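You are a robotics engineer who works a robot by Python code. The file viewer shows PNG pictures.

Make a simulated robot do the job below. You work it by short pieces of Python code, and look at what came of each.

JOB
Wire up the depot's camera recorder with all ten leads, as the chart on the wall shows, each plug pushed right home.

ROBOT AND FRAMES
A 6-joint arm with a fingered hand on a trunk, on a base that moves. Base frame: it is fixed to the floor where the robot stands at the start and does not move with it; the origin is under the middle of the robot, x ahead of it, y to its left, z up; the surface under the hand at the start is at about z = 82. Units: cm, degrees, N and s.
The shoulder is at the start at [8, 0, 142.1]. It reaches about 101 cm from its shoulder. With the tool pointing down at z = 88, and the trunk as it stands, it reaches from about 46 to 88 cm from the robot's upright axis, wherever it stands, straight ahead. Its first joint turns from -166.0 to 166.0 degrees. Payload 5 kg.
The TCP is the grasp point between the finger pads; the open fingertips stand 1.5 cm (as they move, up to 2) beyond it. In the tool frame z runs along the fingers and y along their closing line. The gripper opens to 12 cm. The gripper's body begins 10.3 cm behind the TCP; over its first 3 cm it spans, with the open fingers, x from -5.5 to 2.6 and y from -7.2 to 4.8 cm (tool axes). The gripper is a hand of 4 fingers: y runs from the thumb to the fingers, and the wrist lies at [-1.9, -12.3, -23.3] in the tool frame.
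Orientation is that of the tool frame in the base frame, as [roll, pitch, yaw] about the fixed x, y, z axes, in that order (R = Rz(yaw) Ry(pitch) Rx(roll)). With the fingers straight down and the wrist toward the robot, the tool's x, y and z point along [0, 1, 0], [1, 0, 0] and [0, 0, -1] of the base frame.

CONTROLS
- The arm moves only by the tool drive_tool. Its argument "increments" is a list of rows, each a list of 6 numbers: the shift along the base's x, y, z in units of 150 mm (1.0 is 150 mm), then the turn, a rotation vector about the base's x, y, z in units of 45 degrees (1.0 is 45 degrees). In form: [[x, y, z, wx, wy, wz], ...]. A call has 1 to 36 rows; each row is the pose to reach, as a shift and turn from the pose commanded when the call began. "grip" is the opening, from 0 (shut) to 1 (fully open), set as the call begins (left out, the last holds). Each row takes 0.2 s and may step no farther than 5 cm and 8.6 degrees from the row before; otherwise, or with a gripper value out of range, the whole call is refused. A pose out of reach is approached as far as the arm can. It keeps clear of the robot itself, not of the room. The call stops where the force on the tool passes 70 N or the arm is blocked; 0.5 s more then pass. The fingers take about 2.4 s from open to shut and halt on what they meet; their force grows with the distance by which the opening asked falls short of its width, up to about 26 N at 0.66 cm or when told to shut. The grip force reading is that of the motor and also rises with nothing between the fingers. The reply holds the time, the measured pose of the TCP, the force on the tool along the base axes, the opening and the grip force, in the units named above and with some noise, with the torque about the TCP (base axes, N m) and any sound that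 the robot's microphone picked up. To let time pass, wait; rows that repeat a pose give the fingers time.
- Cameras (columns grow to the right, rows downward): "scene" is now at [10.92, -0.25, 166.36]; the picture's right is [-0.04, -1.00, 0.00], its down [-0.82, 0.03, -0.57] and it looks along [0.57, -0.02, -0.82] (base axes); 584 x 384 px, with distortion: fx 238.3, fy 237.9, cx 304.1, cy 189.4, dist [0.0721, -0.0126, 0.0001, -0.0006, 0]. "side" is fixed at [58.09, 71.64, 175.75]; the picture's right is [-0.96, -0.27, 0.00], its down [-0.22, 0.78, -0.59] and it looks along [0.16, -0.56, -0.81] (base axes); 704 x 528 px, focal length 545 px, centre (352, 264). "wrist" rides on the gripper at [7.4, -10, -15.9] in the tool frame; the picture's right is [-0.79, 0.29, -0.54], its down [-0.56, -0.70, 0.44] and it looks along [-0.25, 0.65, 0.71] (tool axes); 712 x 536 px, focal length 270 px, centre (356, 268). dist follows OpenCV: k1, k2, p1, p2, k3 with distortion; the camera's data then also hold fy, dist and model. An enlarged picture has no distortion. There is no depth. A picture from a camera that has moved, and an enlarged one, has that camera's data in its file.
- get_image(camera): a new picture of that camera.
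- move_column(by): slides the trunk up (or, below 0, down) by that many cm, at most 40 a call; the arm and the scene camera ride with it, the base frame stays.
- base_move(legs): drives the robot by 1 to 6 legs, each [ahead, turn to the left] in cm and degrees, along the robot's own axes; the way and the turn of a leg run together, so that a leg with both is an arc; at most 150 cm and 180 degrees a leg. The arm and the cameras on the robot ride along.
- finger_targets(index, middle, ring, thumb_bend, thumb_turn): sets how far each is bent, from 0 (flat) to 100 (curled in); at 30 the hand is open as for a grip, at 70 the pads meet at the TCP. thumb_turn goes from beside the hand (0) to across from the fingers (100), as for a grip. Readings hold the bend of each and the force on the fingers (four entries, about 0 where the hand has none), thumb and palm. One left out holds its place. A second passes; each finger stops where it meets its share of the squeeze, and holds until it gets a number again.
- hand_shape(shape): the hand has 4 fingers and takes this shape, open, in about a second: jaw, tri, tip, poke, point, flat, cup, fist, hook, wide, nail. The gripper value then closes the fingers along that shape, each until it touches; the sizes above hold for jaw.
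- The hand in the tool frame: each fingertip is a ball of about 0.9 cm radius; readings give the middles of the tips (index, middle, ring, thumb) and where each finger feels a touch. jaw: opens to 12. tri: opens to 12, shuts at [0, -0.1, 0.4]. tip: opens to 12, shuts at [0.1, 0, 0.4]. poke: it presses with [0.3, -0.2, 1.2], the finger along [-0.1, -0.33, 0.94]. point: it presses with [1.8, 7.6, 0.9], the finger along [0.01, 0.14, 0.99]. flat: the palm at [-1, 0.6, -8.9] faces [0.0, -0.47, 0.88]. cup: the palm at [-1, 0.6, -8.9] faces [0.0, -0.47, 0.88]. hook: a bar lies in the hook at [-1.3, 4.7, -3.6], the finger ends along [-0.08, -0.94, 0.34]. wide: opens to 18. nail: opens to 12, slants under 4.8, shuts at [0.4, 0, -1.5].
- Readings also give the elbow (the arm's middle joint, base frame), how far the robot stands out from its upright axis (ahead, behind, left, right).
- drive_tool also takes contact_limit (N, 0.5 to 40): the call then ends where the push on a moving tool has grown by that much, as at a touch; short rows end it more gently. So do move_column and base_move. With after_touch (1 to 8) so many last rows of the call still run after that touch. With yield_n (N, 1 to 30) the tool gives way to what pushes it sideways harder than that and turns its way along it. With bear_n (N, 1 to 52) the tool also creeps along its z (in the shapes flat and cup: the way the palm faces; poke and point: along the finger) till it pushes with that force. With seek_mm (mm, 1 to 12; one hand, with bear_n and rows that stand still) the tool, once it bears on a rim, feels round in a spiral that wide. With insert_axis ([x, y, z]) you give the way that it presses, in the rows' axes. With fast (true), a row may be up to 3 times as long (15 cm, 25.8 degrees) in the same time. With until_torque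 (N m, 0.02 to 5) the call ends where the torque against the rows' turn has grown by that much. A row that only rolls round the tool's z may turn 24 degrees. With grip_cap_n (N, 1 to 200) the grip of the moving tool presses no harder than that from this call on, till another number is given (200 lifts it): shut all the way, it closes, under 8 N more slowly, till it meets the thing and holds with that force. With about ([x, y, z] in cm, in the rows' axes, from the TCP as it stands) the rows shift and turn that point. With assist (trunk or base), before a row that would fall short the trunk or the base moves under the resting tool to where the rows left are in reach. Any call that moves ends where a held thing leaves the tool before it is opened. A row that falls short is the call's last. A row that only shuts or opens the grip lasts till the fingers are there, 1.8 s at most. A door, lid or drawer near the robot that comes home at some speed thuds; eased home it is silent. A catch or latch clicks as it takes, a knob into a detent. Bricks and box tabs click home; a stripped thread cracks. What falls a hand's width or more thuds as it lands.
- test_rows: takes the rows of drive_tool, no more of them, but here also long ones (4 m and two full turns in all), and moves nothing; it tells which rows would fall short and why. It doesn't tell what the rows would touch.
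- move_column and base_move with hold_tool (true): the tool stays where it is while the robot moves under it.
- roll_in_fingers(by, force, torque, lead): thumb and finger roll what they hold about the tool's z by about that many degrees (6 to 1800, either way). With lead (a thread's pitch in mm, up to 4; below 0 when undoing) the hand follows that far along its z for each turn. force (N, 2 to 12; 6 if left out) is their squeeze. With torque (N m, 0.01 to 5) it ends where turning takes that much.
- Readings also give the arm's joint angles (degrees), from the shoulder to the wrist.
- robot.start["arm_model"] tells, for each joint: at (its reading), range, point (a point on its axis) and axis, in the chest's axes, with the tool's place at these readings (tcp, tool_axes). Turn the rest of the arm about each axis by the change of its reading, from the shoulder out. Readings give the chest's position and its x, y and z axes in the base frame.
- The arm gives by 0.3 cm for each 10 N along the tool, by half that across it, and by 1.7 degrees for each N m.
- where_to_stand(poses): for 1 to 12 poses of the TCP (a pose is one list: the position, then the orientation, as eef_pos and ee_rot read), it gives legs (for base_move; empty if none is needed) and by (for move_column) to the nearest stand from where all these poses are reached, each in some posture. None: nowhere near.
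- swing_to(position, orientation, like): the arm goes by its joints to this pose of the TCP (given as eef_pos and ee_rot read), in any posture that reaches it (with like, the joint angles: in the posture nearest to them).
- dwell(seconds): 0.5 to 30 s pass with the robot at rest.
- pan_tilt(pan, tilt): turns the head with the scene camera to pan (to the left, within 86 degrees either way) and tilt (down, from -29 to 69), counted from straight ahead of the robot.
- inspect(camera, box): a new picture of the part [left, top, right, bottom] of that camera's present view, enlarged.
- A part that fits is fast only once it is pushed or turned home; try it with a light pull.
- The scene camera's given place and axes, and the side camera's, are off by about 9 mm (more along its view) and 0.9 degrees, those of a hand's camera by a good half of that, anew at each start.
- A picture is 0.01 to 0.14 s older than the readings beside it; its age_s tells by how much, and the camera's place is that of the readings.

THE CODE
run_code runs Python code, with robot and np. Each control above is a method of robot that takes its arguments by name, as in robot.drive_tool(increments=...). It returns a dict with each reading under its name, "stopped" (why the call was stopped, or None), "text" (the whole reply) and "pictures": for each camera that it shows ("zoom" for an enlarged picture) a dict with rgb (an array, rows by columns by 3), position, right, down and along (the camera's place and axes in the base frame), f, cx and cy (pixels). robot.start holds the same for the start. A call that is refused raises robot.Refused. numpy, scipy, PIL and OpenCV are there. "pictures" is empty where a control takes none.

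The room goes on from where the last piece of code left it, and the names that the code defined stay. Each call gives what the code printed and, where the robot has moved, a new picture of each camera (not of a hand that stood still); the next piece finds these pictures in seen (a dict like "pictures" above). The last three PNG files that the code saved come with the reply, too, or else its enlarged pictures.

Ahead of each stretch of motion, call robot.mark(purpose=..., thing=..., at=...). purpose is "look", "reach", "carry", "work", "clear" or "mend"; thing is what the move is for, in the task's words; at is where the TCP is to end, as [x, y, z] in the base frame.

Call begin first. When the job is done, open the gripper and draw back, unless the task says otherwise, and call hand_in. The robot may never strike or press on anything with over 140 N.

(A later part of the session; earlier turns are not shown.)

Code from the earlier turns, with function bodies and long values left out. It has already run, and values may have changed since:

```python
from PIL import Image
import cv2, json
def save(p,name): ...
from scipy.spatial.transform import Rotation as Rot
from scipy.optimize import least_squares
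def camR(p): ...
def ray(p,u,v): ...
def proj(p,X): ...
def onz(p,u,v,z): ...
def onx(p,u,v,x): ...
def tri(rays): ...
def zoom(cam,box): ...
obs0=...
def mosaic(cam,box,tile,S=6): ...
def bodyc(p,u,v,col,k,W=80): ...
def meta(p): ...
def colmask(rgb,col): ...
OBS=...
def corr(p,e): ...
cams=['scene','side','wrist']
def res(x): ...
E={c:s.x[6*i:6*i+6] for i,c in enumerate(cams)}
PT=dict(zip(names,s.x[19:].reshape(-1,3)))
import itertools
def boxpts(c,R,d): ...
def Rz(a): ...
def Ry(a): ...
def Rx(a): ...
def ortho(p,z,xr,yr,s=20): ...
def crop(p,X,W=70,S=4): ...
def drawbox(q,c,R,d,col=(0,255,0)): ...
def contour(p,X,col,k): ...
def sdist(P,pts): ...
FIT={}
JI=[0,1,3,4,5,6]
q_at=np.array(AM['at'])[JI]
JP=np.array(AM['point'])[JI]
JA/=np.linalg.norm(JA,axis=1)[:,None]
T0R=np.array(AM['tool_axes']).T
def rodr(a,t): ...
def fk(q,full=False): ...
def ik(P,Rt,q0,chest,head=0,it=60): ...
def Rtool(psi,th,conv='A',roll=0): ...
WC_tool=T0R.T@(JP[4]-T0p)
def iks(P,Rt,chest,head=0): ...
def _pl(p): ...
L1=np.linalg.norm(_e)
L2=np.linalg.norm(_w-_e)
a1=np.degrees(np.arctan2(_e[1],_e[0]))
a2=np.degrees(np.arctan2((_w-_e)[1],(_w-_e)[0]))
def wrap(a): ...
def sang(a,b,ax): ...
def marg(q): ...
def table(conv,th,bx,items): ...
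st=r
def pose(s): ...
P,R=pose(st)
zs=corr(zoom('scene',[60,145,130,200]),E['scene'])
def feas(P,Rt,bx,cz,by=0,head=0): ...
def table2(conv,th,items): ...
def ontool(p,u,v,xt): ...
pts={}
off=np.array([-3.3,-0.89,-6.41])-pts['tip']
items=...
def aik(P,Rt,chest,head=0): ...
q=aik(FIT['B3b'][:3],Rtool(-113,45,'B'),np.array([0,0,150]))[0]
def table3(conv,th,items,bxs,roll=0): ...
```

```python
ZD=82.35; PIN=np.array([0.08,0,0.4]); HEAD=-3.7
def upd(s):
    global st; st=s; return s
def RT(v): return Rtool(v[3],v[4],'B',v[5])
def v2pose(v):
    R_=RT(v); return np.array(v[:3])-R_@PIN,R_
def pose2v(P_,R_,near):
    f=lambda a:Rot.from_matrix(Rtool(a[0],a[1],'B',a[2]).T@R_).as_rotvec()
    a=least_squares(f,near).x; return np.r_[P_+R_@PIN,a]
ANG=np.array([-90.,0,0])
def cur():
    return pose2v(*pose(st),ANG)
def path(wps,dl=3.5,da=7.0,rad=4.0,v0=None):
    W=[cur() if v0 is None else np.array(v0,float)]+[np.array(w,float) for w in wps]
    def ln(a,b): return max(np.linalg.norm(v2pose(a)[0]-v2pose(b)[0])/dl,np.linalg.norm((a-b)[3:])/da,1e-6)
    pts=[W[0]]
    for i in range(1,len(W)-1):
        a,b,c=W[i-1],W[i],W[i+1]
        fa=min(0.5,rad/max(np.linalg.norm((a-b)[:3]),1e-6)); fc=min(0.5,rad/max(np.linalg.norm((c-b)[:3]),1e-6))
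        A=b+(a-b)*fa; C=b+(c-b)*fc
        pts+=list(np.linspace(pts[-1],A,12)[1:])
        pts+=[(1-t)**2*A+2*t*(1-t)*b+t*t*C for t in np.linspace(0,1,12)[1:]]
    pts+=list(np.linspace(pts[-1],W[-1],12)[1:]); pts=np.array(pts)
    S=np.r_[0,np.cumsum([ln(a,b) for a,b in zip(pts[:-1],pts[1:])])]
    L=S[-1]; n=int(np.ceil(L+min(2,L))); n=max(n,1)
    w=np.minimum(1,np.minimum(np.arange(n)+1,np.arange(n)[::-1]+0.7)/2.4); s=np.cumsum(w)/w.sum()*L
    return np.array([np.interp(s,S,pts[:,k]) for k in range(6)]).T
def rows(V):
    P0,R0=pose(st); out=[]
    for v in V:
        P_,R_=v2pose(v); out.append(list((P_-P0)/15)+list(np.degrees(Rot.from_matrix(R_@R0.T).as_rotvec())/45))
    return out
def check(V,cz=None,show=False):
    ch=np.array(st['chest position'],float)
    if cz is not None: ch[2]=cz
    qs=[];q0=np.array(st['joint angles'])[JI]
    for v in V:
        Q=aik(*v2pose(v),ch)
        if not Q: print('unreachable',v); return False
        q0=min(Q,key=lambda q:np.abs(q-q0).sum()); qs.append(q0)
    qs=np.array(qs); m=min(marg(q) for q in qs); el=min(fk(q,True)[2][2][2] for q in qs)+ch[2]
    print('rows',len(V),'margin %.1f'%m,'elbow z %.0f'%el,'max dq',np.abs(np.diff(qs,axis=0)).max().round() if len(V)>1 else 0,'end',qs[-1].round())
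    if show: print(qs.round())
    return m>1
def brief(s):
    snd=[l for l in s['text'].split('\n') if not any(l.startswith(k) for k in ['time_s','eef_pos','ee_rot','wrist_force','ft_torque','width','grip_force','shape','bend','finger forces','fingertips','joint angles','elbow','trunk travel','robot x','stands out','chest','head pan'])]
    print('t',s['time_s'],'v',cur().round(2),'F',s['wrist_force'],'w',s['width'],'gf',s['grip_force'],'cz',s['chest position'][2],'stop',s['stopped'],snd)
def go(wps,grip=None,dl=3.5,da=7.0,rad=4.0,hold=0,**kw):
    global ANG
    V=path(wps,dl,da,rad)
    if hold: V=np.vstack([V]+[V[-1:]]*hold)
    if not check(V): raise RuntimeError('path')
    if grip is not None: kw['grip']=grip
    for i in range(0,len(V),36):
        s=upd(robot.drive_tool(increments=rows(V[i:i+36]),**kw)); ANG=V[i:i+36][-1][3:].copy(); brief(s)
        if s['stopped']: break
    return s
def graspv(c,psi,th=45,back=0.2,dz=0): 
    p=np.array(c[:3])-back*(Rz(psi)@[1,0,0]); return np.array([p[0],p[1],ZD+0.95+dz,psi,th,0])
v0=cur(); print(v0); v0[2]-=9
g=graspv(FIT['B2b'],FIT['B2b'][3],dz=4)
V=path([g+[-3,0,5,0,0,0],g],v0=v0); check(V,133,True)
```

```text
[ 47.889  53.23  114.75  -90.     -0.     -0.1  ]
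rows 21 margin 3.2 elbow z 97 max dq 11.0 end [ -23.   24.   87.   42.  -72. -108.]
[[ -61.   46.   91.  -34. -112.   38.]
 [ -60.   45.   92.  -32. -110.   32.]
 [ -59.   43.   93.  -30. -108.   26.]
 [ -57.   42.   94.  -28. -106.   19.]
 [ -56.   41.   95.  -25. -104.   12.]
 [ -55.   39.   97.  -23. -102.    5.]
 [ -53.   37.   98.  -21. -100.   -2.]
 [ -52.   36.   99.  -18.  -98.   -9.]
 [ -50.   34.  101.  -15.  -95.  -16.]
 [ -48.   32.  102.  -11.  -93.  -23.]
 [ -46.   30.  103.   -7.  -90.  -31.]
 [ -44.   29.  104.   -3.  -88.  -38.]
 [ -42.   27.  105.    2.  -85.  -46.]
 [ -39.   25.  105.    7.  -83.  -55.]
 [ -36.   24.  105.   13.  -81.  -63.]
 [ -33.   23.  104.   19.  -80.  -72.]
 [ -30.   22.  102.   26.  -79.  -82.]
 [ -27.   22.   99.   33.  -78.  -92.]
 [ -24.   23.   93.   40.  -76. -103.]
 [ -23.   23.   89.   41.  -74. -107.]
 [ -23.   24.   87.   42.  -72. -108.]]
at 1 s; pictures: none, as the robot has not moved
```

```python
robot.mark(purpose='reach',thing='blue lead plug for YARD',at=list(v2pose(g)[0]))
upd(robot.move_column(by=-9)); brief(st)
go([g+[-3,0,5,0,0,0],g],grip=0.2)
print(st['fingertips'],st['bend'],st['stands out'],g)
```

```text
t 2.5 v [ 47.87  53.11 105.84 -90.    -0.    -0.1 ] F [-0.6, -0.4, 1.0] w 11.62 gf 0.0 cz 133.13 stop None []
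rows 21 margin 3.1 elbow z 97 max dq 11.0 end [ -23.   24.   87.   42.  -72. -108.]
t 7.1 v [65.57 38.2  87.2  25.83 45.   -0.07] F [0.5, 0.6, -0.5] w 2.32 gf 0.1 cz 133.13 stop None ["joints allow a turn about the tool's z of: [70.0, -90.0]"]
[[0.08, 2.12, 0.49], [-1.24, -0.3, -5.44], [-3.37, -0.84, -6.56], [0.05, -2.11, 0.43]] [61.0, 93.0, 95.0, 62.0, 100.0] [68.3, 29.6, 42.7, 33.8] [65.482 38.281 87.3   25.887 45.     0.   ]
at 7 s; pictures: scene, wrist, side
```

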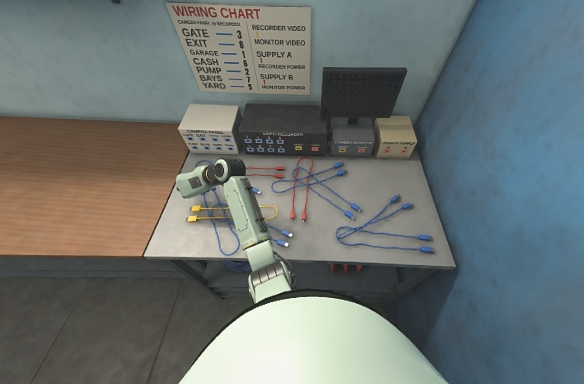

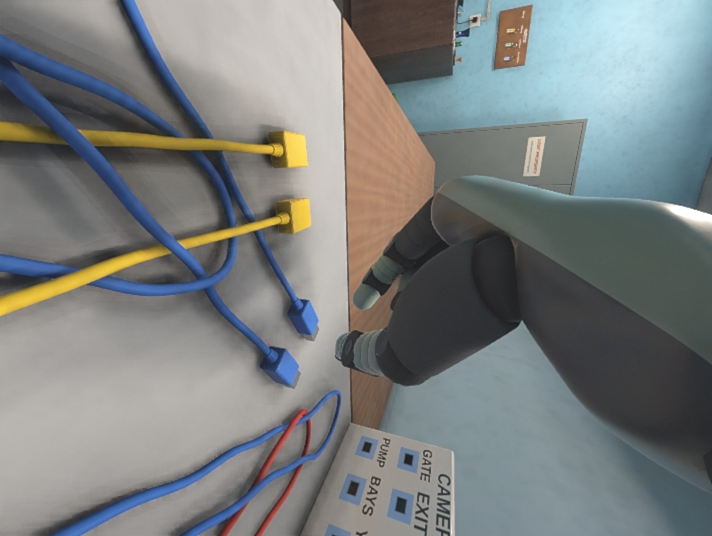

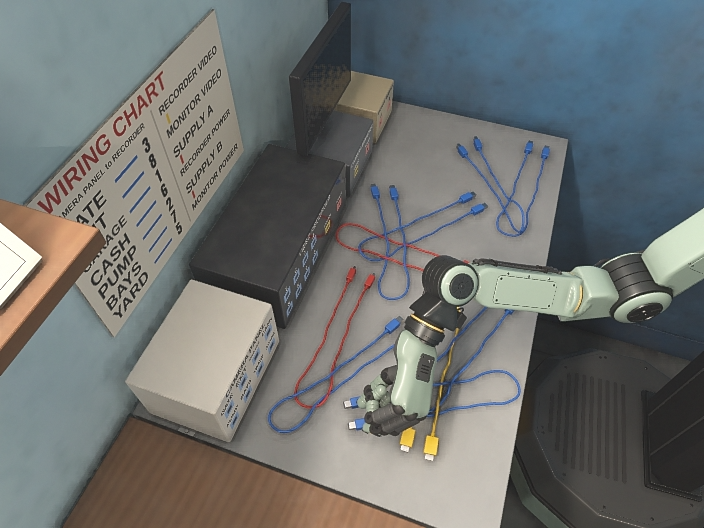

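```python
def zat(cam,X,W=None):
    base=corr(seen[cam] if False else robot.get_image(camera=cam)['pictures'][cam],E[cam]); u,v=proj(base,X)[0]; h,w=base['rgb'].shape[:2]
    if W is None: W=w/6
    H=W*h/w; u0=np.clip(u-W/2,0,w-W); v0=np.clip(v-H/2,0,h-H)
    z=zoom(cam,[u0,v0,u0+W,v0+H]); z['cam']=cam; return z
def cc(z): 
    q=corr(z,E[z['cam']]); q['rgb']=z['rgb'].copy(); return q
def circ(q,X,r,col=(255,0,0)):
    uv=proj(q,X)[0]; cv2.circle(q['rgb'],tuple(np.round(uv*16).astype(int)),int(16*r*q['f']/((X-q['position'])@q['along'])),col,1,cv2.LINE_AA,4)
def tips(q):
    P_,R_=pose(st)
    for i in (0,3): circ(q,P_+R_@np.array(st['fingertips'][i]),0.9)
z1=zat('side',cur()[:3]); z2=zat('wrist',cur()[:3]-[0,0,2.5],190); z3=zat('wrist',(PT['PUMP']+PT['EXIT'])/2,170)
q1,q2,q3=cc(z1),cc(z2),cc(z3)
for q in (q1,q2):
    tips(q)
    for n in ('B2a','B2b'): drawbox(q,FIT[n][:3],Rz(FIT[n][3]),[2.75,1.5,1.3])
for n in ['GATE','EXIT','PUMP','BAYS']: circ(q3,PT[n],0.1)
save(q1,'a.png');save(q2,'b.png');save(q3,'c.png')
```

```text
at 7 s; pictures: a.png, b.png, c.png
```

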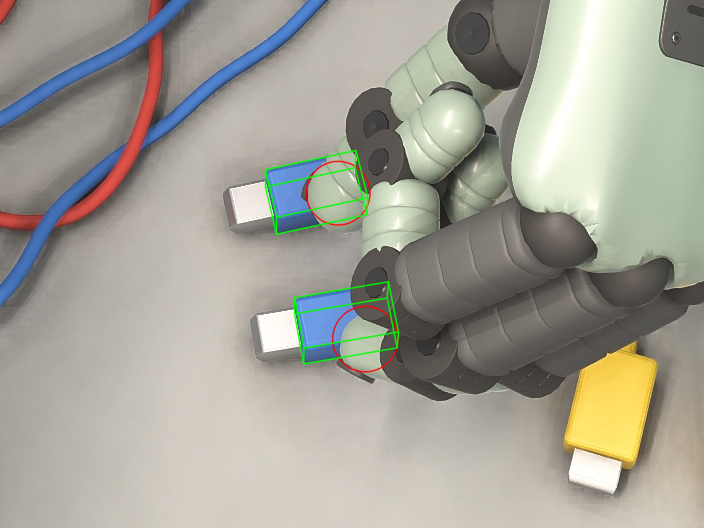

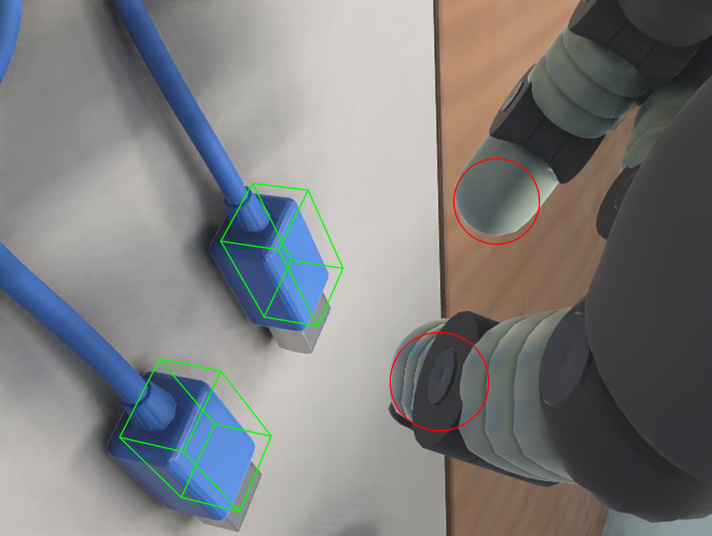

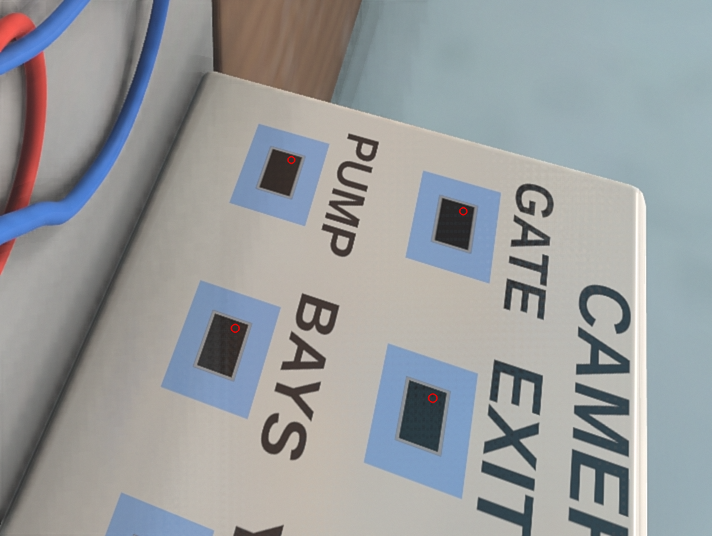

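```python
from scipy import ndimage as ndi
from scipy.sparse import lil_matrix
SOCK=list(obs0)
def scol(n): return 'y' if n in('RV','MV') else 'r' if n in('RP','MP','A','B') else 'b'
def facepatch(q,X,hw=2.0,s=40):
    a=np.arange(-hw,hw,1/s); ey=Rz(HEAD)@[0,-1,0]
    G=X+a[None,:,None]*ey+a[:,None,None]*np.array([0,0,-1.])
    uv=proj(q,G.reshape(-1,3)).reshape(len(a),len(a),2).astype(np.float32)
    inside=uv[...,0].min()>0 and uv[...,1].min()>0 and uv[...,0].max()<q['rgb'].shape[1] and uv[...,1].max()<q['rgb'].shape[0]
    return cv2.remap(q['rgb'],uv[...,0],uv[...,1],cv2.INTER_CUBIC),G,inside
def findsock(z,n,dbg=None):
    q=cc(z); im,G,ins=facepatch(q,PT[n]); a=cv2.GaussianBlur(im.astype(np.float32),(0,0),1); S=a.sum(2)+20
    c=scol(n); f={'b':(a[...,2]-a[...,0])/S,'r':(a[...,0]-a[...,1])/S,'y':(a[...,1]-a[...,2])/S}[c]
    f=cv2.morphologyEx(f,cv2.MORPH_CLOSE,np.ones((3,3),np.uint8))
    lo=np.median(np.r_[f[:4].ravel(),f[-4:].ravel()]); hi=np.percentile(f,85); m=ndi.binary_fill_holes(f>(lo+hi)/2)
    m=ndi.binary_opening(m,np.ones((15,15))); l,k=ndi.label(m)
    if not k or l[80,80]==0: return None
    m=l==l[80,80]; ys,xs=np.nonzero(m); w,h=np.sqrt(12*xs.var())/40,np.sqrt(12*ys.var())/40; fill=m.sum()/1600/(w*h)
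    X=G[m].mean(0); uv=proj(q,X)[0]
    if dbg is not None: dbg.append(im)
    return uv,w,h,fill,X-PT[n]
def addsock(z,ns,sig=1.0,ref=None):
    for n in ns:
        r_=findsock(z,n)
        if r_ is None: print(n,'none'); continue
        ok=r_[3]>0.985 and 2.2<r_[1]<3.0 and 1.9<r_[2]<2.9
        print(z['cam'],n,np.round(r_[1:4],3),r_[4].round(2),ok)
        if ok: OBS.append((z['cam'],meta(z),n,*r_[0],sig))
addsock(z3,['GATE','EXIT','PUMP','BAYS'],1.5)
for X,ns in [(PT['EXIT']*.5+PT['YARD']*.5,SOCK[:8]),(PT['4'],SOCK[8:18]),(PT['MP']*.5+PT['A']*.5,SOCK[18:])]:
    addsock(zat('scene',X,110),ns)
for n in ('B2a','B2b'):
    q=cc(z2); C=contour(q,FIT[n][:3],'b',45); f=lambda x:sdist(proj(q,boxpts(FIT[n][:3]+x[0]*q['right']+x[1]*q['down'],Rz(FIT[n][3]),[2.72,1.48,1.28])),C)
    s=least_squares(f,[0.,0],loss='soft_l1'); uv=proj(q,FIT[n][:3]+s.x[0]*q['right']+s.x[1]*q['down'])[0]; print(n,s.x,uv); OBS.append(('wrist',meta(z2),n,*uv,2.5))
P,R=pose(st)
FIX=[('wrist',meta(z2),P+R@np.array(st['fingertips'][0]),494,197,3),('side',meta(z1),P+R@np.array(st['fingertips'][0]),369,345,4),('side',meta(z1),P+R@np.array(st['fingertips'][3]),336,200,4)]
def BA():
    global E,PT,zb
    names=sorted({o[2] for o in OBS}); ix={n:i for i,n in enumerate(names)}
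    ob=[(cams.index(c),camR(p),np.array(p['position']),p['f'],np.array([(u-p['cx']),(v-p['cy'])]),s,ix.get(n) if isinstance(n,str) else -1,None if isinstance(n,str) else n) for c,p,n,u,v,s in OBS+FIX]
    def res(x):
        Ee=x[:18].reshape(3,6); Rr=Rot.from_rotvec(np.radians(Ee[:,3:])).as_matrix(); XX=x[19:].reshape(-1,3); X=dict(zip(names,XX)); r=[]
        for c,Rc,pc,f,uv,s,i,Xf in ob:
            y=Rr[c].T@(Rc.T@((XX[i] if i>=0 else Xf)-pc)-Ee[c,:3]); r+=list((f*y[:2]/y[2]-uv)/s)
        for c in range(3): r+=list(Ee[c]/((0.55 if c==2 else 1)*np.array([.5,.5,.8,.5,.5,.5])))
        for n in names:
            if n[0]=='B' and len(n)==3: r.append((X[n][2]-x[18])/0.05)
        for row in (['GATE','EXIT','GARAGE','CASH'],['PUMP','BAYS','YARD','SPARE'],list('1234'),list('5678')):
            for n in row[1:]: r.append((X[n][2]-X[row[0]][2])/0.02)
        for a,b in zip(['GATE','EXIT','GARAGE','CASH']+list('1234'),['PUMP','BAYS','YARD','SPARE']+list('5678')): r+=list((X[a][:2]-X[b][:2])/0.02)
        return np.array(r)
    s=least_squares(res,np.r_[np.concatenate([E[c] for c in cams]),83,np.concatenate([PT[n] for n in names])],loss='soft_l1',f_scale=1.5)
    E={c:s.x[6*i:6*i+6] for i,c in enumerate(cams)}; old=PT; PT=dict(PT); PT.update(zip(names,s.x[19:].reshape(-1,3))); zb=s.x[18]
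    print(s.x[:18].reshape(3,6),'zb',zb,'rms',np.sqrt(np.mean(s.fun**2)))
    rr=s.fun[:2*len(ob)].reshape(-1,2); print('bad',[(o[0],o[2] if isinstance(o[2],str) else 'fix',r_.round(1)) for o,r_ in zip(OBS+FIX,rr) if np.abs(r_).max()>2])
    for n in ['PUMP','YARD','5','8','RP','B','B2b']: print(n,PT[n],PT[n]-old[n])
BA()
```

```text
wrist GATE [2.679 2.196 1.001] [-0.03 -0.45 -0.17] True
wrist EXIT [2.693 2.196 1.002] [-0.03 -0.46 -0.16] True
wrist PUMP [2.699 2.19  1.   ] [-0.03 -0.48 -0.18] True
wrist BAYS [2.697 2.198 1.001] [-0.03 -0.49 -0.16] True
scene GATE [2.686 2.182 1.005] [-0.   -0.01 -0.03] True
scene EXIT [2.709 2.184 1.004] [-0.   -0.05 -0.03] True
scene GARAGE [2.68  2.188 1.004] [-0.01 -0.08 -0.  ] True
scene CASH [2.698 2.187 1.004] [-0.   -0.05 -0.02] True
scene PUMP [2.689 2.189 1.004] [-0.   -0.01 -0.01] True
scene BAYS [2.708 2.181 1.005] [-0.   -0.05 -0.  ] True
scene YARD [2.7   2.182 1.005] [-0.   -0.07  0.  ] True
scene SPARE [2.701 2.182 1.006] [-0.   -0.05 -0.02] True
scene 1 [2.826 2.404 1.012] [ 0.    0.01 -0.06] True
scene 2 [2.827 2.386 1.009] [-0.   -0.   -0.05] True
scene 3 [2.836 2.395 1.005] [-0.   -0.   -0.06] True
scene 4 [2.786 2.392 1.004] [ 0.    0.05 -0.05] True
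scene 5 [2.854 2.405 1.011] [ 0.    0.01 -0.02] True
scene 6 [2.848 2.409 1.011] [ 0.    0.   -0.02] True
scene 7 [2.849 2.395 1.01 ] [ 0.    0.02 -0.02] True
scene 8 [2.855 2.403 1.008] [ 0.    0.02 -0.04] True
scene RV [2.827 2.415 1.014] [-0.   -0.04 -0.02] True
scene RP [2.834 2.428 1.   ] [ 0.    0.03 -0.01] True
scene MV [2.728 2.282 1.009] [-0.   -0.04 -0.02] True
scene MP [2.719 2.227 1.011] [-0.   -0.05  0.02] True
scene A [2.687 2.159 1.004] [-0.   -0.01  0.01] True
scene B [2.684 2.154 1.005] [ 0.    0.02 -0.07] True
B2a [-0.255  0.168] [186.227 445.269]
B2b [-0.272  0.157] [272.099 262.471]
[[-0.394 -1.177 -1.28   0.679 -0.352 -0.382]
 [-0.282 -0.285  0.52   0.411  0.064  0.055]
 [-0.199  0.421  0.258  0.094  0.604  0.35 ]] zb 82.9277220805976 rms 0.4831468493511495
bad [('wrist', 'Ya', array([-3. , -1.2]))]
PUMP [86.67  44.52  85.661] [ 0.206 -0.268 -0.172]
YARD [85.999 34.557 85.662] [ 0.19  -0.298 -0.171]
5 [85.181 21.157 85.655] [ 0.133 -0.31  -0.112]
8 [84.328  7.968 85.654] [ 0.106 -0.334 -0.112]
RP [83.435 -6.366 87.092] [ 0.061 -0.361 -0.065]
B [ 81.036 -43.25   86.624] [-0.019 -0.471 -0.052]
B2b [65.752 38.133 82.912] [ 0.136 -0.232 -0.12 ]
at 7 s; pictures: 103_zoom.png, 105_zoom.png, 107_zoom.png
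```

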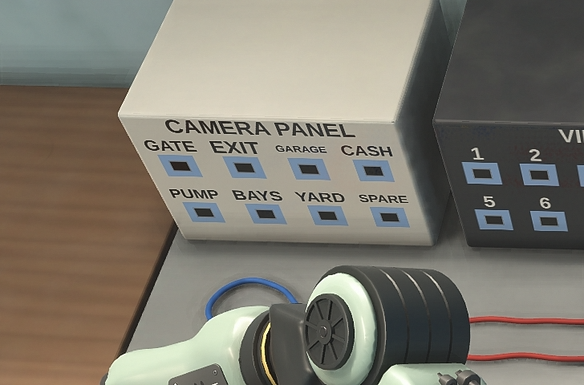

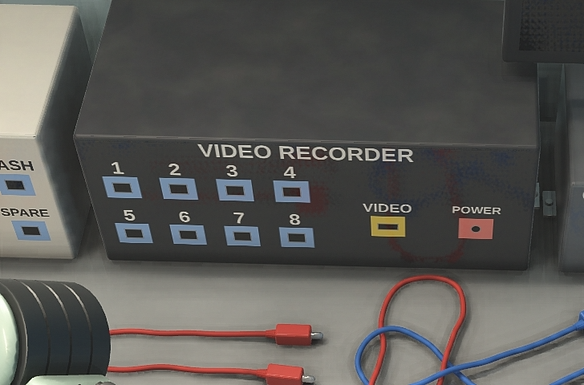

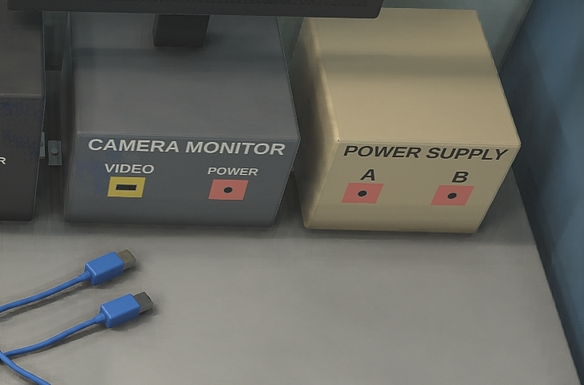

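```python
ZD=zb-0.65; PIN=np.array([0.07,0,0.45]); HEAD=-3.68
for n in FIT:
    if n in PT: FIT[n][:3]=PT[n]
g=graspv(FIT['B2b'],26.5,dz=-0.15); print(g)
robot.mark(purpose='reach',thing='blue lead plug for YARD',at=list(v2pose(g)[0]))
go([g],dl=1.0,contact_limit=3)
print(st['finger forces'],st['fingertips'])
def mont(qs,name='a.png',h=400):
    Image.fromarray(np.hstack([cv2.resize(q['rgb'],(int(q['rgb'].shape[1]*h/q['rgb'].shape[0]),h),interpolation=cv2.INTER_AREA) for q in qs])).save(name)
q1,q2=cc(zat('side',cur()[:3])),cc(zat('wrist',cur()[:3]))
for q in (q1,q2):
    tips(q); drawbox(q,FIT['B2b'][:3],Rz(26.5),[2.75,1.5,1.3])
mont([q1,q2])
```

```text
[65.573 38.044 83.078 26.5   45.     0.   ]
rows 7 margin 43.1 elbow z 97 max dq 1.0 end [ -22.   23.   81.   44.  -68. -113.]
t 9.3 v [65.53 38.09 83.28 26.83 44.9  -0.07] F [0.8, -0.3, 0.9] w 2.31 gf 0.1 cz 133.13 stop None ["joints allow a turn about the tool's z of: [70.0, -90.0]"]
[0.2, 0.1, 0.1, 0.0, 0.1, 0.0] [[0.08, 2.12, 0.49], [-1.24, -0.3, -5.44], [-3.37, -0.84, -6.56], [0.05, -2.11, 0.43]]
at 9 s; pictures: scene, wrist, side, a.png
```

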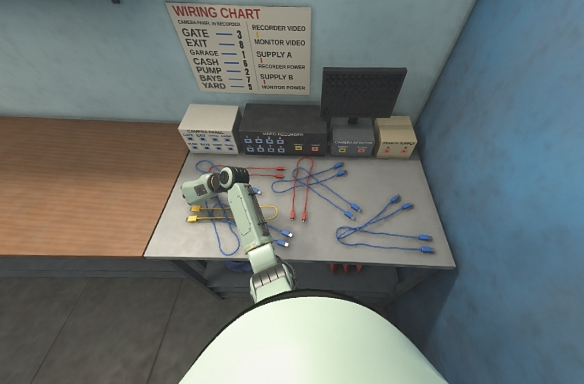

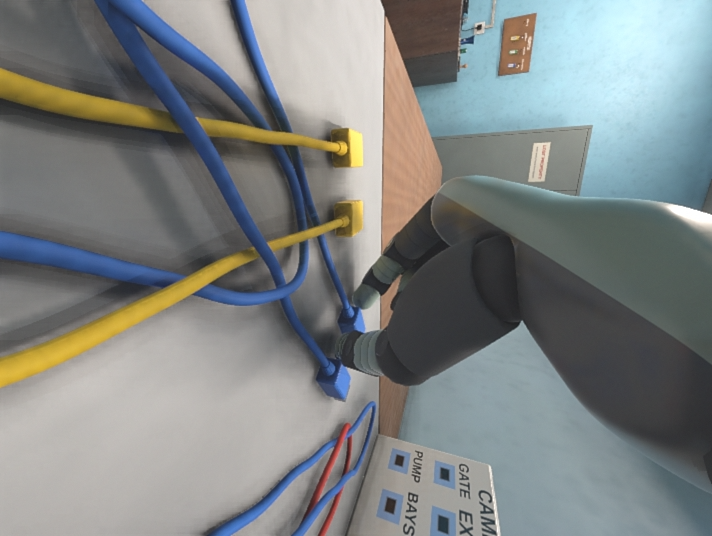

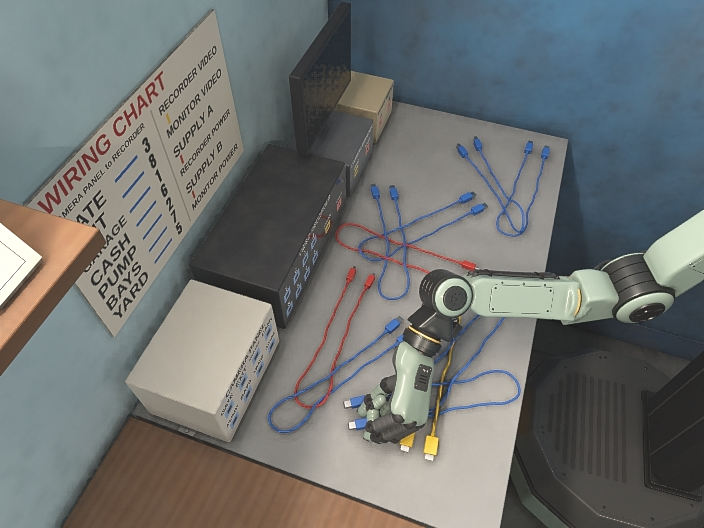

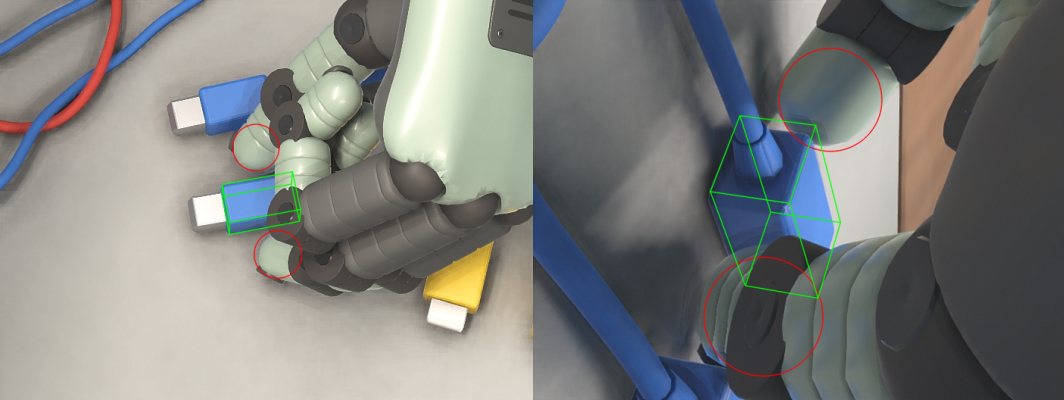

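```python
def close(grip=0,**kw):
    s=upd(robot.drive_tool(increments=[[0]*6],grip=grip,**kw)); brief(s); print(s['finger forces'],s['fingertips'][0],s['fingertips'][3]); return s
close(); print(st['text'])
q1,q2=cc(zat('side',cur()[:3])),cc(zat('wrist',cur()[:3]))
for q in (q1,q2):
    tips(q); drawbox(q,FIT['B2b'][:3],Rz(26.5),[2.75,1.5,1.3])
mont([q1,q2])
```

```text
t 10.6 v [65.5  38.08 83.3  26.83 44.9  -0.07] F [-0.1, 0.9, 1.1] w 1.13 gf 11.6 cz 133.12 stop None ['mean force: [-0.12, 0.62, 0.93]', 'touch: [[0.2, 0.94, 0.63], -, -, [0.0, -0.8, 0.27]]', "joints allow a turn about the tool's z of: [70.0, -90.0]"]
[15.2, 0.1, 0.0, 0.0, 13.7, 0.0] [0.22, 1.4, 0.55] [-0.07, -1.56, 0.33]
time_s: 10.6
eef_pos: [65.26, 37.96, 83.67]
ee_rot: [-179.9, 44.9, -153.1]
wrist_force: [-0.1, 0.9, 1.1]
mean force: [-0.12, 0.62, 0.93]
ft_torque: [0.04, 0.03, 0.02]
width: 1.13
grip_force: 11.6
shape: tip
bend: [66.0, 96.0, 98.0, 66.0, 100.0]
finger forces: [15.2, 0.1, 0.0, 0.0, 13.7, 0.0]
fingertips: [[0.22, 1.4, 0.55], [-1.16, -0.58, -6.2], [-3.29, -0.79, -7.1], [-0.07, -1.56, 0.33]]
touch: [[0.2, 0.94, 0.63], -, -, [0.0, -0.8, 0.27]]
joint angles: [-22.3, 22.8, 0.0, 80.8, 43.9, -68.4, -113.6]
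elbow: [25.94, 6.92, 97.05]
joints allow a turn about the tool's z of: [70.0, -90.0]
trunk travel left (down, up): [-61.0, 23.0]
robot x, y, heading: [-0.14, -0.2, -0.1]
stands out: [67.8, 29.6, 42.0, 33.8]
chest position: [0.1, 0.04, 133.12]
chest axes: [[1.0, 0.0, 0.0001], [0.0, 1.0, 0.0], [-0.0001, 0.0, 1.0]]
head pan, tilt: [-2.1, 55.2]
at 11 s; pictures: scene, wrist, side, a.png
```

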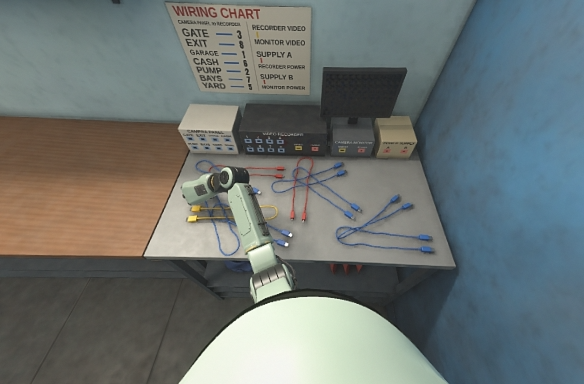

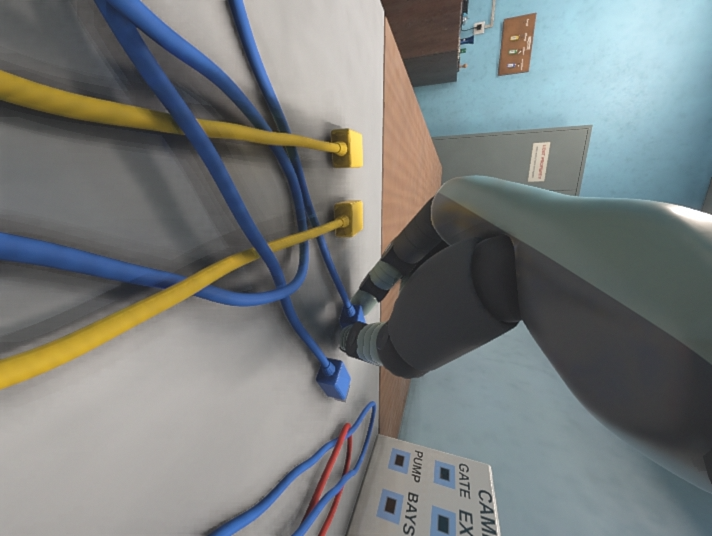

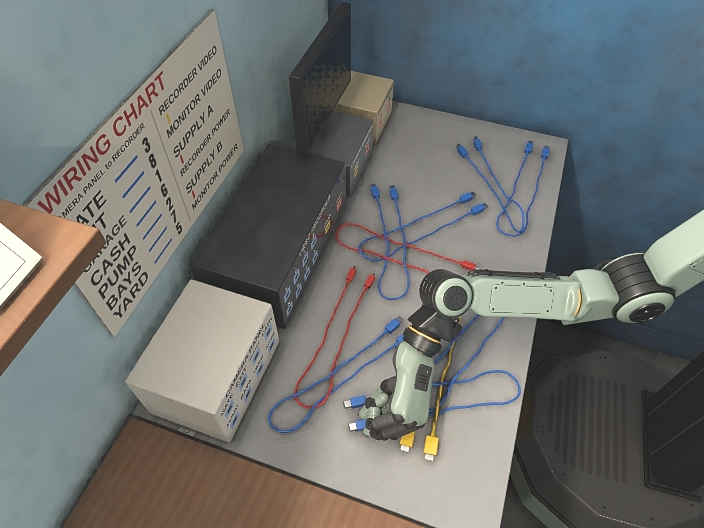

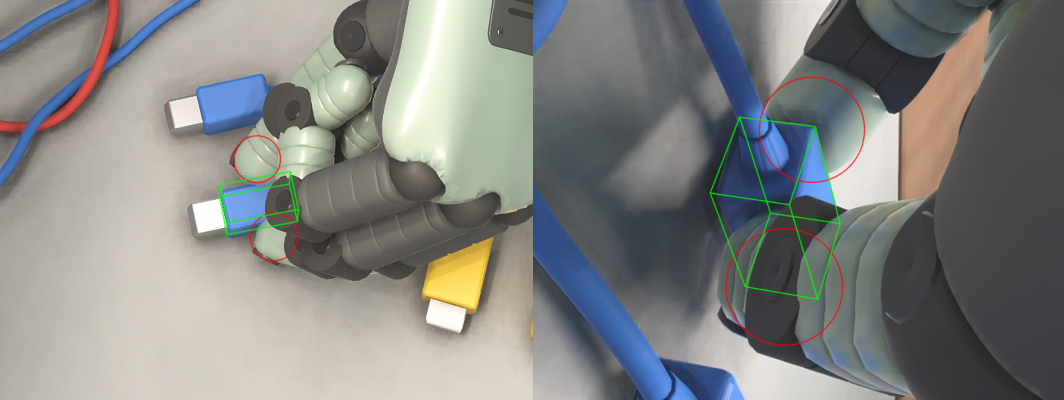

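```python
NX=Rz(HEAD)@np.array([1.,0,0]); NY=Rz(HEAD)@np.array([0,1.,0]); UP=np.array([0,0,1.])
pre=np.r_[PT['YARD']-4.2*NX+0.37*UP,HEAD,45,0]
robot.mark(purpose='carry',thing='blue lead plug to YARD',at=list(v2pose(pre)[0]))
v=cur()
go([v+[1,0.3,4.5,0,0,0],pre+np.r_[-3*NX+0.8*UP,0,0,0],pre],dl=2.5,rad=3)
print(st['finger forces'],st['fingertips'])
zs_,zw_=zat('side',cur()[:3]+1.5*NX),zat('wrist',cur()[:3]+1.0*NX)
save(zs_,'a.png');save(zw_,'b.png');save(zat('scene',cur()[:3]+1.5*NX),'c.png')
```

```text
rows 10 margin 43.5 elbow z 97 max dq 5.0 end [-22.  38.  60.  24. -47. -88.]
t 13.1 v [81.74 34.8  85.89 -3.79 44.9   0.21] F [-0.6, 0.5, 0.7] w 1.12 gf 11.5 cz 133.12 stop None ['touch: [[0.15, 0.79, 0.47], -, -, [0.09, -0.83, 0.34]]', "joints allow a turn about the tool's z of: [40.0, -50.0]"]
[16.3, 0.0, 0.0, 0.1, 16.3, 0.0] [[0.22, 1.4, 0.55], [-1.15, -0.26, -7.01], [-3.39, -0.53, -7.8], [-0.06, -1.51, 0.29]]
at 13 s; pictures: scene, wrist, side, a.png, b.png, c.png
```

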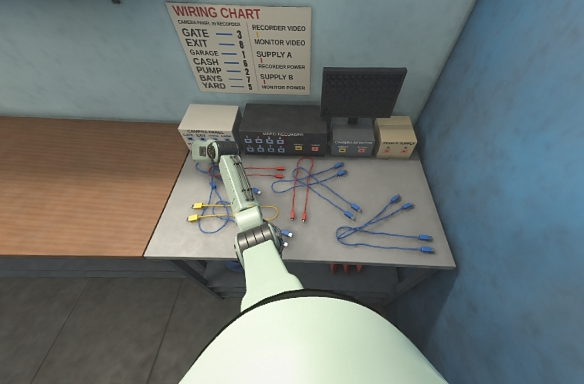

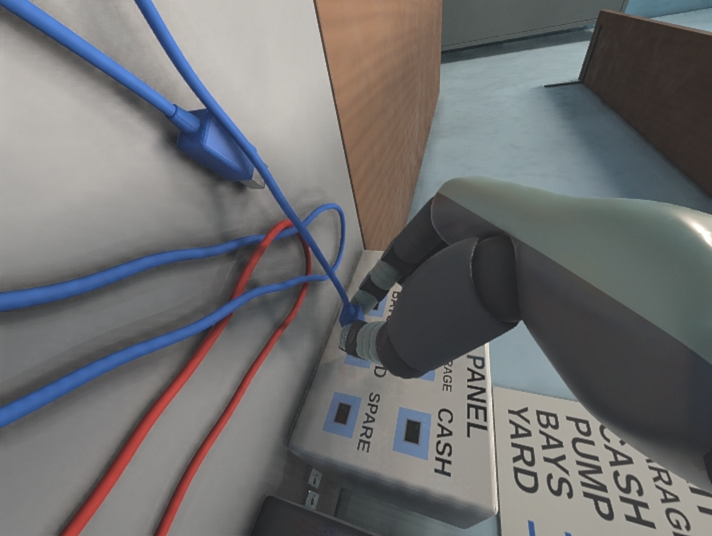

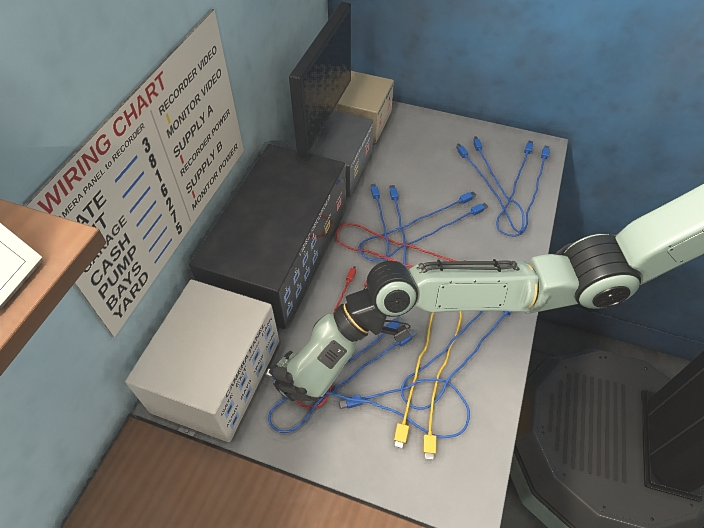

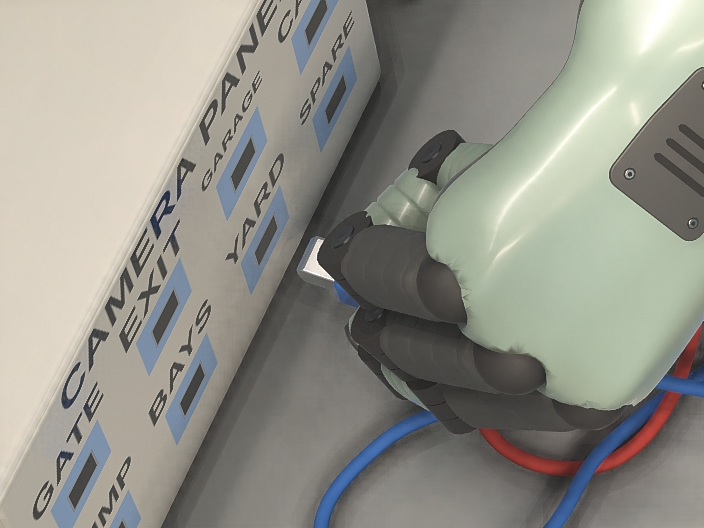

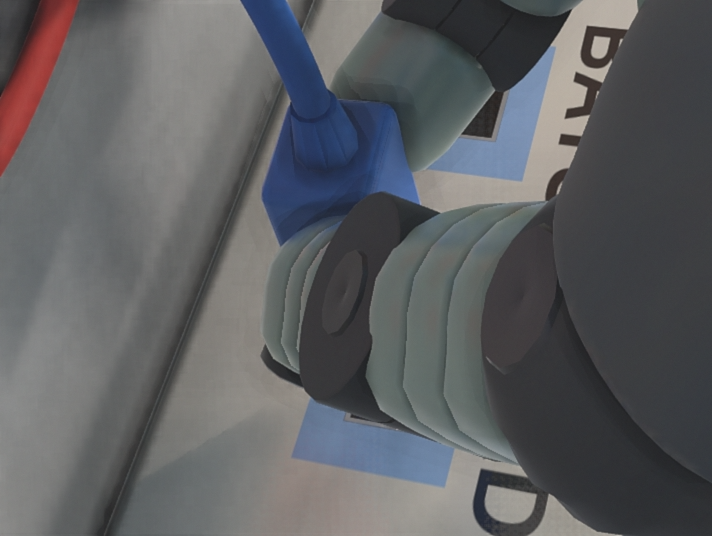

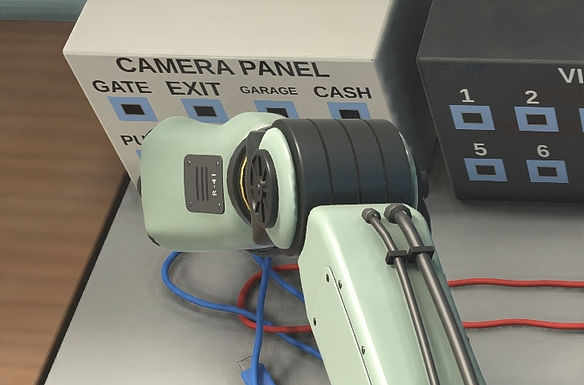

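```python
def rbox(c,d,r):
    dirs=np.array([s for s in itertools.product([0,0.5,1],repeat=3) if any(s)],float); dirs/=np.linalg.norm(dirs,axis=1)[:,None]
    return np.vstack([np.array(c)+np.array(s)*(np.array(d)/2-r+r*dirs) for s in itertools.product([-1,1],repeat=3)])
def ring(x,r): a=np.linspace(0,2*np.pi,20,endpoint=False); return np.stack([np.full(20,x),r*np.cos(a),r*np.sin(a)],1)
def rect(x,w,h): return np.array([[x,a*w/2,b*h/2] for a in(-1,1) for b in(-1,1)])
DIM={'b':dict(L=2.8,W=1.5,H=1.3,nl=1.3,nw=1.17,nh=0.85),'y':dict(L=2.8,W=2.1,H=1.0,nl=0.95,nw=1.4,nh=0.45),'r':dict(L=2.8,W=1.2,H=1.2,nl=0.95,nw=0.55,nh=0.55)}
BOOT=[0.9,0.36,0.26]
def parts(col,D=None):
    D=D or DIM[col]; h=D['L']/2; t=h+D['nl']
    body=rbox([0,0,0],[D['L'],D['W'],D['H']],0.13)
    boot=np.vstack([ring(-h,BOOT[1]),ring(-h-BOOT[0],BOOT[2])])
    cab=np.vstack([ring(-h-BOOT[0],0.2),ring(-h-BOOT[0]-0.7,0.2)])
    if col=='r': nose=np.vstack([ring(h,D['nw']/2),ring(t-0.25,D['nw']/2),ring(t,0.1)])
    else: nose=np.vstack([rect(h,D['nw'],D['nh']),rect(t-0.2,D['nw'],D['nh']),rect(t,D['nw']-0.2,D['nh']-0.2)])
    return [body,boot,cab,nose]
def PR(x): return np.array(x[:3]),Rz(x[3])@Ry(-x[4])@Rx(x[5])   # yaw, nose-up pitch, roll
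def outline(q,c,Rp,col,step=4,D=None):
    Ps=parts(col,D); UV=[proj(q,c+p@Rp.T) for p in Ps]; out=[]
    for k,(p,uv) in enumerate(zip(Ps,UV)):
        h=cv2.convexHull(uv.astype(np.float32),returnPoints=False)[:,0]; ctr=uv[h].mean(0)
        for i,j in zip(h,np.roll(h,-1)):
            e=uv[j]-uv[i]; L=np.linalg.norm(e)
            if L<step: continue
            n=np.array([e[1],-e[0]])/L; n*=np.sign(n@(uv[i]-ctr)); m=int(L/step)
            for t in (np.arange(m)+0.5)/m:
                X=p[i]+t*(p[j]-p[i]); out.append((k,*X,*(uv[i]+t*e),*n,i,j,t))
    out=np.array(out); keep=np.ones(len(out),bool)
    for k,uv in enumerate(UV):
        keep&=~((sdist(uv,out[:,4:6])-0.5<1.5)&(out[:,0]!=k))
    keep&=~((out[:,0]==2)&(out[:,1]<Ps[2][:,0].min()+0.02))
    return out[keep]
def drawplug(q,c,Rp,col,cl=(0,255,0)):
    for p in parts(col):
        uv=proj(q,c+p@Rp.T); h=cv2.convexHull(np.round(uv*16).astype(np.int32)); cv2.polylines(q['rgb'],[h],True,cl,1,cv2.LINE_AA,4)
x=np.r_[FIT['B2b'][:3],26.5,0,0]; qa,qb=crop(cc(z1),x[:3],110,2.4),crop(cc(z2),x[:3],110,2.4)
for q in (qa,qb): drawplug(q,*PR(x),'b')
v=cur(); x=np.r_[v[:3]+0.25*NX-0.37*UP,HEAD,0,0]; qc,qd=crop(cc(zs_),x[:3]+NX,110,2.4),crop(cc(zw_),x[:3]-NX,165,1.6)
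for q in (qc,qd): drawplug(q,*PR(x),'b')
mont([qa,qb],'a.png',520); mont([qc,qd],'b.png',520)
z=zat('wrist',(PT['SPARE']+PT['CASH'])/2,190); addsock(z,['SPARE','CASH'],1.5); addsock(dict(zs_),['GARAGE','YARD','EXIT','BAYS','SPARE'],1.0)
```

```text
wrist SPARE [2.687 2.198 1.001] [0.01 0.23 0.09] True
wrist CASH [2.698 2.199 1.001] [0.02 0.24 0.06] True
side GARAGE [2.69  2.175 1.003] [0.   0.01 0.11] True
side YARD [2.717 2.177 1.002] [0.   0.03 0.13] True
side EXIT [2.721 2.175 1.001] [0.   0.   0.05] True
side BAYS [2.691 2.182 1.003] [0.   0.02 0.06] True
side SPARE [2.691 2.179 1.003] [0.   0.04 0.07] True
at 13 s; pictures: a.png, b.png
```

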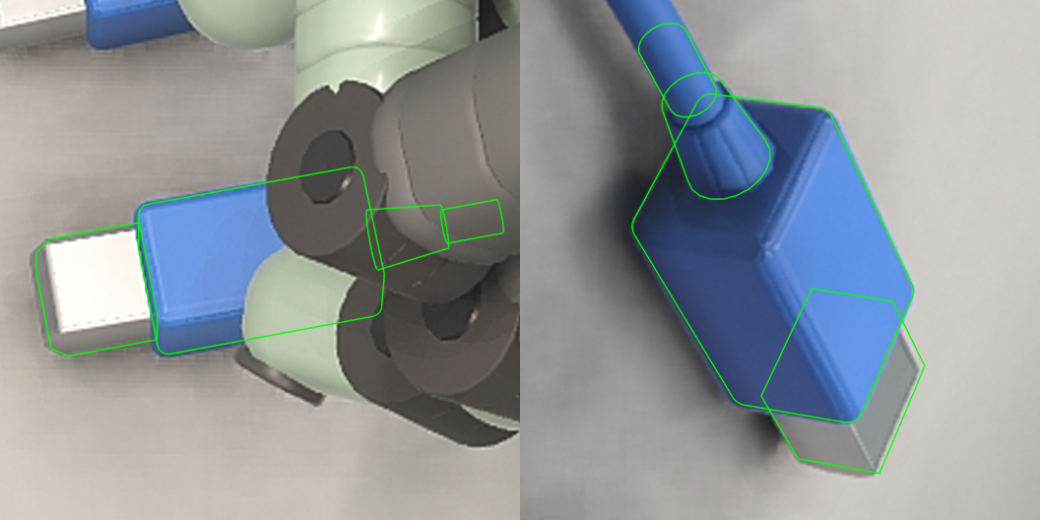

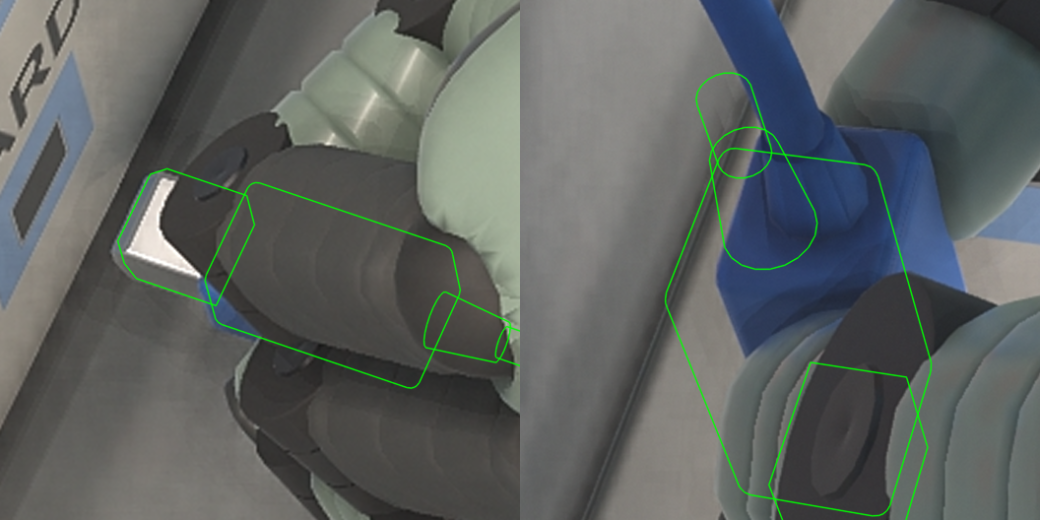

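```python
BA(); DIM['b']['nl']=1.38; BOOT=[0.75,0.33,0.24]
def feat(rgb,col):
    a=cv2.GaussianBlur(rgb.astype(np.float32),(0,0),0.8); R_,G_,B_=a[...,0],a[...,1],a[...,2]; S=a.sum(2)+15
    return {'b':(B_-(R_+G_)/2)/S,'r':(R_-(G_+B_)/2)/S,'y':((R_+G_)/2-B_)/S}[col],np.log(S)
THUMB=np.array([(270,260),(285,238),(340,210),(372,188),(440,205),(560,190),(712,190),(712,536),(250,536),(255,330)],float)
THUMB=(THUMB-[zw_['cx'],zw_['cy']])/zw_['f']
def occl(q):
    a=cv2.GaussianBlur(q['rgb'].astype(np.float32),(0,0),1); S=a.sum(2)+15
    if q['cam']=='wrist':
        m=np.zeros(S.shape,np.uint8); cv2.fillPoly(m,[np.round(THUMB*q['f']+[q['cx'],q['cy']]).astype(np.int32)],1); return m>0
    green=((a[...,1]-a[...,0])/S>0.012)&((a[...,1]-a[...,2])/S>0.012)
    return ndi.binary_opening(green,np.ones((3,3)))
def samp(im,uv): return ndi.map_coordinates(im,[uv[...,1],uv[...,0]],order=1,mode='nearest')
def edges(q,x,col,wcm,F,occ,excl=None):
    c,Rp=PR(x); ppc=q['f']/((c-q['position'])@q['along']); o=outline(q,c,Rp,col,step=max(2,0.08*ppc))
    w=max(2.5,wcm*ppc); ss=np.arange(-w,w+.01,0.5); d=max(1.2,0.03*ppc)
    uv=o[:,None,4:6]+ss[None,:,None]*o[:,None,6:8]; n=o[:,None,6:8]
    fi,fo=samp(F[0],uv-d*n),samp(F[0],uv+d*n); gi=np.abs(samp(F[1],uv-d*n)-samp(F[1],uv+d*n))
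    sc=np.where(o[:,:1]==3,gi*0.5*(np.maximum(fi,fo)<0.06),(fi-fo)*(fi>0.09))*np.exp(-0.5*(ss/w)**2)
    k=sc.argmax(1); I=np.arange(len(o)); e=uv[I,k]; ok=(sc[I,k]>0.04)&(k>0)&(k<len(ss)-1)
    oc=occ.astype(np.float32); ok&=(samp(oc,e+2.5*d*o[:,6:8])<0.3)&(samp(oc,e-2*d*o[:,6:8])<0.3)
    if q['cam']=='side':   # dark knuckles in front
        dark=samp(F[1],e+3*d*o[:,6:8])<DARK; ok&=~dark
        ok&=~((o[:,0]==3)&(samp(F[1],e-2*d*o[:,6:8])<DARK))
    if excl is not None: ok&=~excl(q,o)
    return o[ok],e[ok],ppc
DARK=np.log(3*88+15)
def fitplug(zs,x0,col,sig=(.3,.15,.3,5,10,8),ws=(0.45,0.3,0.15,0.1,0.06),excl=None,wts=None):
    qs=[cc(z) for z in zs]; Fs=[feat(q['rgb'],col) for q in qs]; Os=[occl(q) for q in qs]; x=np.array(x0,float); R0=Rz(x0[3]); sig=np.array(sig)
    for w in ws:
        M=[edges(q,x,col,w,F,O,excl) for q,F,O in zip(qs,Fs,Os)]
        def f(x):
            c,Rp=PR(x); r=[]
            for q,(o,e,ppc) in zip(qs,M):
                if len(o): r.append(((proj(q,c+o[:,1:4]@Rp.T)-e)*o[:,6:8]).sum(1)/ppc/max(0.04,w/3)*np.where(o[:,0]==2,0.4,1))
            d=x-x0; d[:3]=R0.T@d[:3]; return np.concatenate(r+[d/sig])
        s=least_squares(f,x,loss='cauchy',x_scale=[.1,.1,.1,3,3,3]); x=s.x
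    sd=np.sqrt(np.diag(np.linalg.inv(s.jac.T@s.jac))); out=[]
    for q,(o,e,ppc) in zip(qs,M):
        W=3.4*ppc if q['cam']!='wrist' else 2.3*ppc
        k=crop(q,x[:3]+(0 if q['cam']!='wrist' else -0.5*PR(x)[1][:,0]),W,200/W); drawplug(k,*PR(x),col)
        for p in (e-[q['cx'],q['cy']])/q['f']*k['f']+[k['cx'],k['cy']]: cv2.circle(k['rgb'],tuple(np.round(p).astype(int)),1,(255,0,255),-1)
        out.append(k)
    print('plug',x.round(2),'sd',sd.round(2),[len(m[0]) for m in M]); return x,out
def rel(x,n):
    c,Rp=PR(x); col=scol(n); tip=c+Rp[:,0]*(1.4+DIM[col]['nl']); B=Rz(HEAD).T
    print(n,'tip rel',(B@(tip-PT[n])).round(2),'body front rel',(B@(c+1.4*Rp[:,0]-PT[n])).round(2),'ang',(x[3:]-[HEAD,0,0]).round(1))
v=cur(); x0=np.r_[v[:3]+0.25*NX-0.15*UP,HEAD,-3,0]
xp,out=fitplug([zs_,zw_],x0,'b'); mont(out); rel(xp,'YARD'); print(Rz(v[3]).T@(xp[:3]-v[:3]))
```

```text
[[-0.177 -1.523 -1.04   0.7   -0.553 -0.744]
 [-0.093 -0.13   0.549  0.476 -0.231 -0.269]
 [-0.178  0.614  0.342  0.391  0.513  0.036]] zb 82.94833436344643 rms 0.5372914713777884
bad [('wrist', 'Ya', array([-3. , -1.3])), ('side', 'fix', array([ 2.4, -0.4]))]
PUMP [86.731 44.732 85.717] [0.06  0.211 0.056]
YARD [86.155 34.77  85.718] [0.156 0.213 0.056]
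5 [85.42  21.386 85.71 ] [0.239 0.23  0.055]
8 [84.672  8.199 85.71 ] [0.344 0.232 0.055]
RP [83.888 -6.135 87.152] [0.453 0.231 0.06 ]
B [ 81.775 -43.031  86.696] [0.739 0.218 0.071]
B2b [65.885 38.19  82.92 ] [0.134 0.057 0.008]
plug [81.91 34.94 85.92 -4.06  1.69 -2.27] sd [0.06 0.03 0.02 0.96 0.81 1.38] [14, 49]
YARD tip rel [-1.47 -0.12  0.28] body front rel [-2.85 -0.11  0.24] ang [-0.4  1.7 -2.3]
[0.158 0.15  0.029]
at 13 s; pictures: a.png
```

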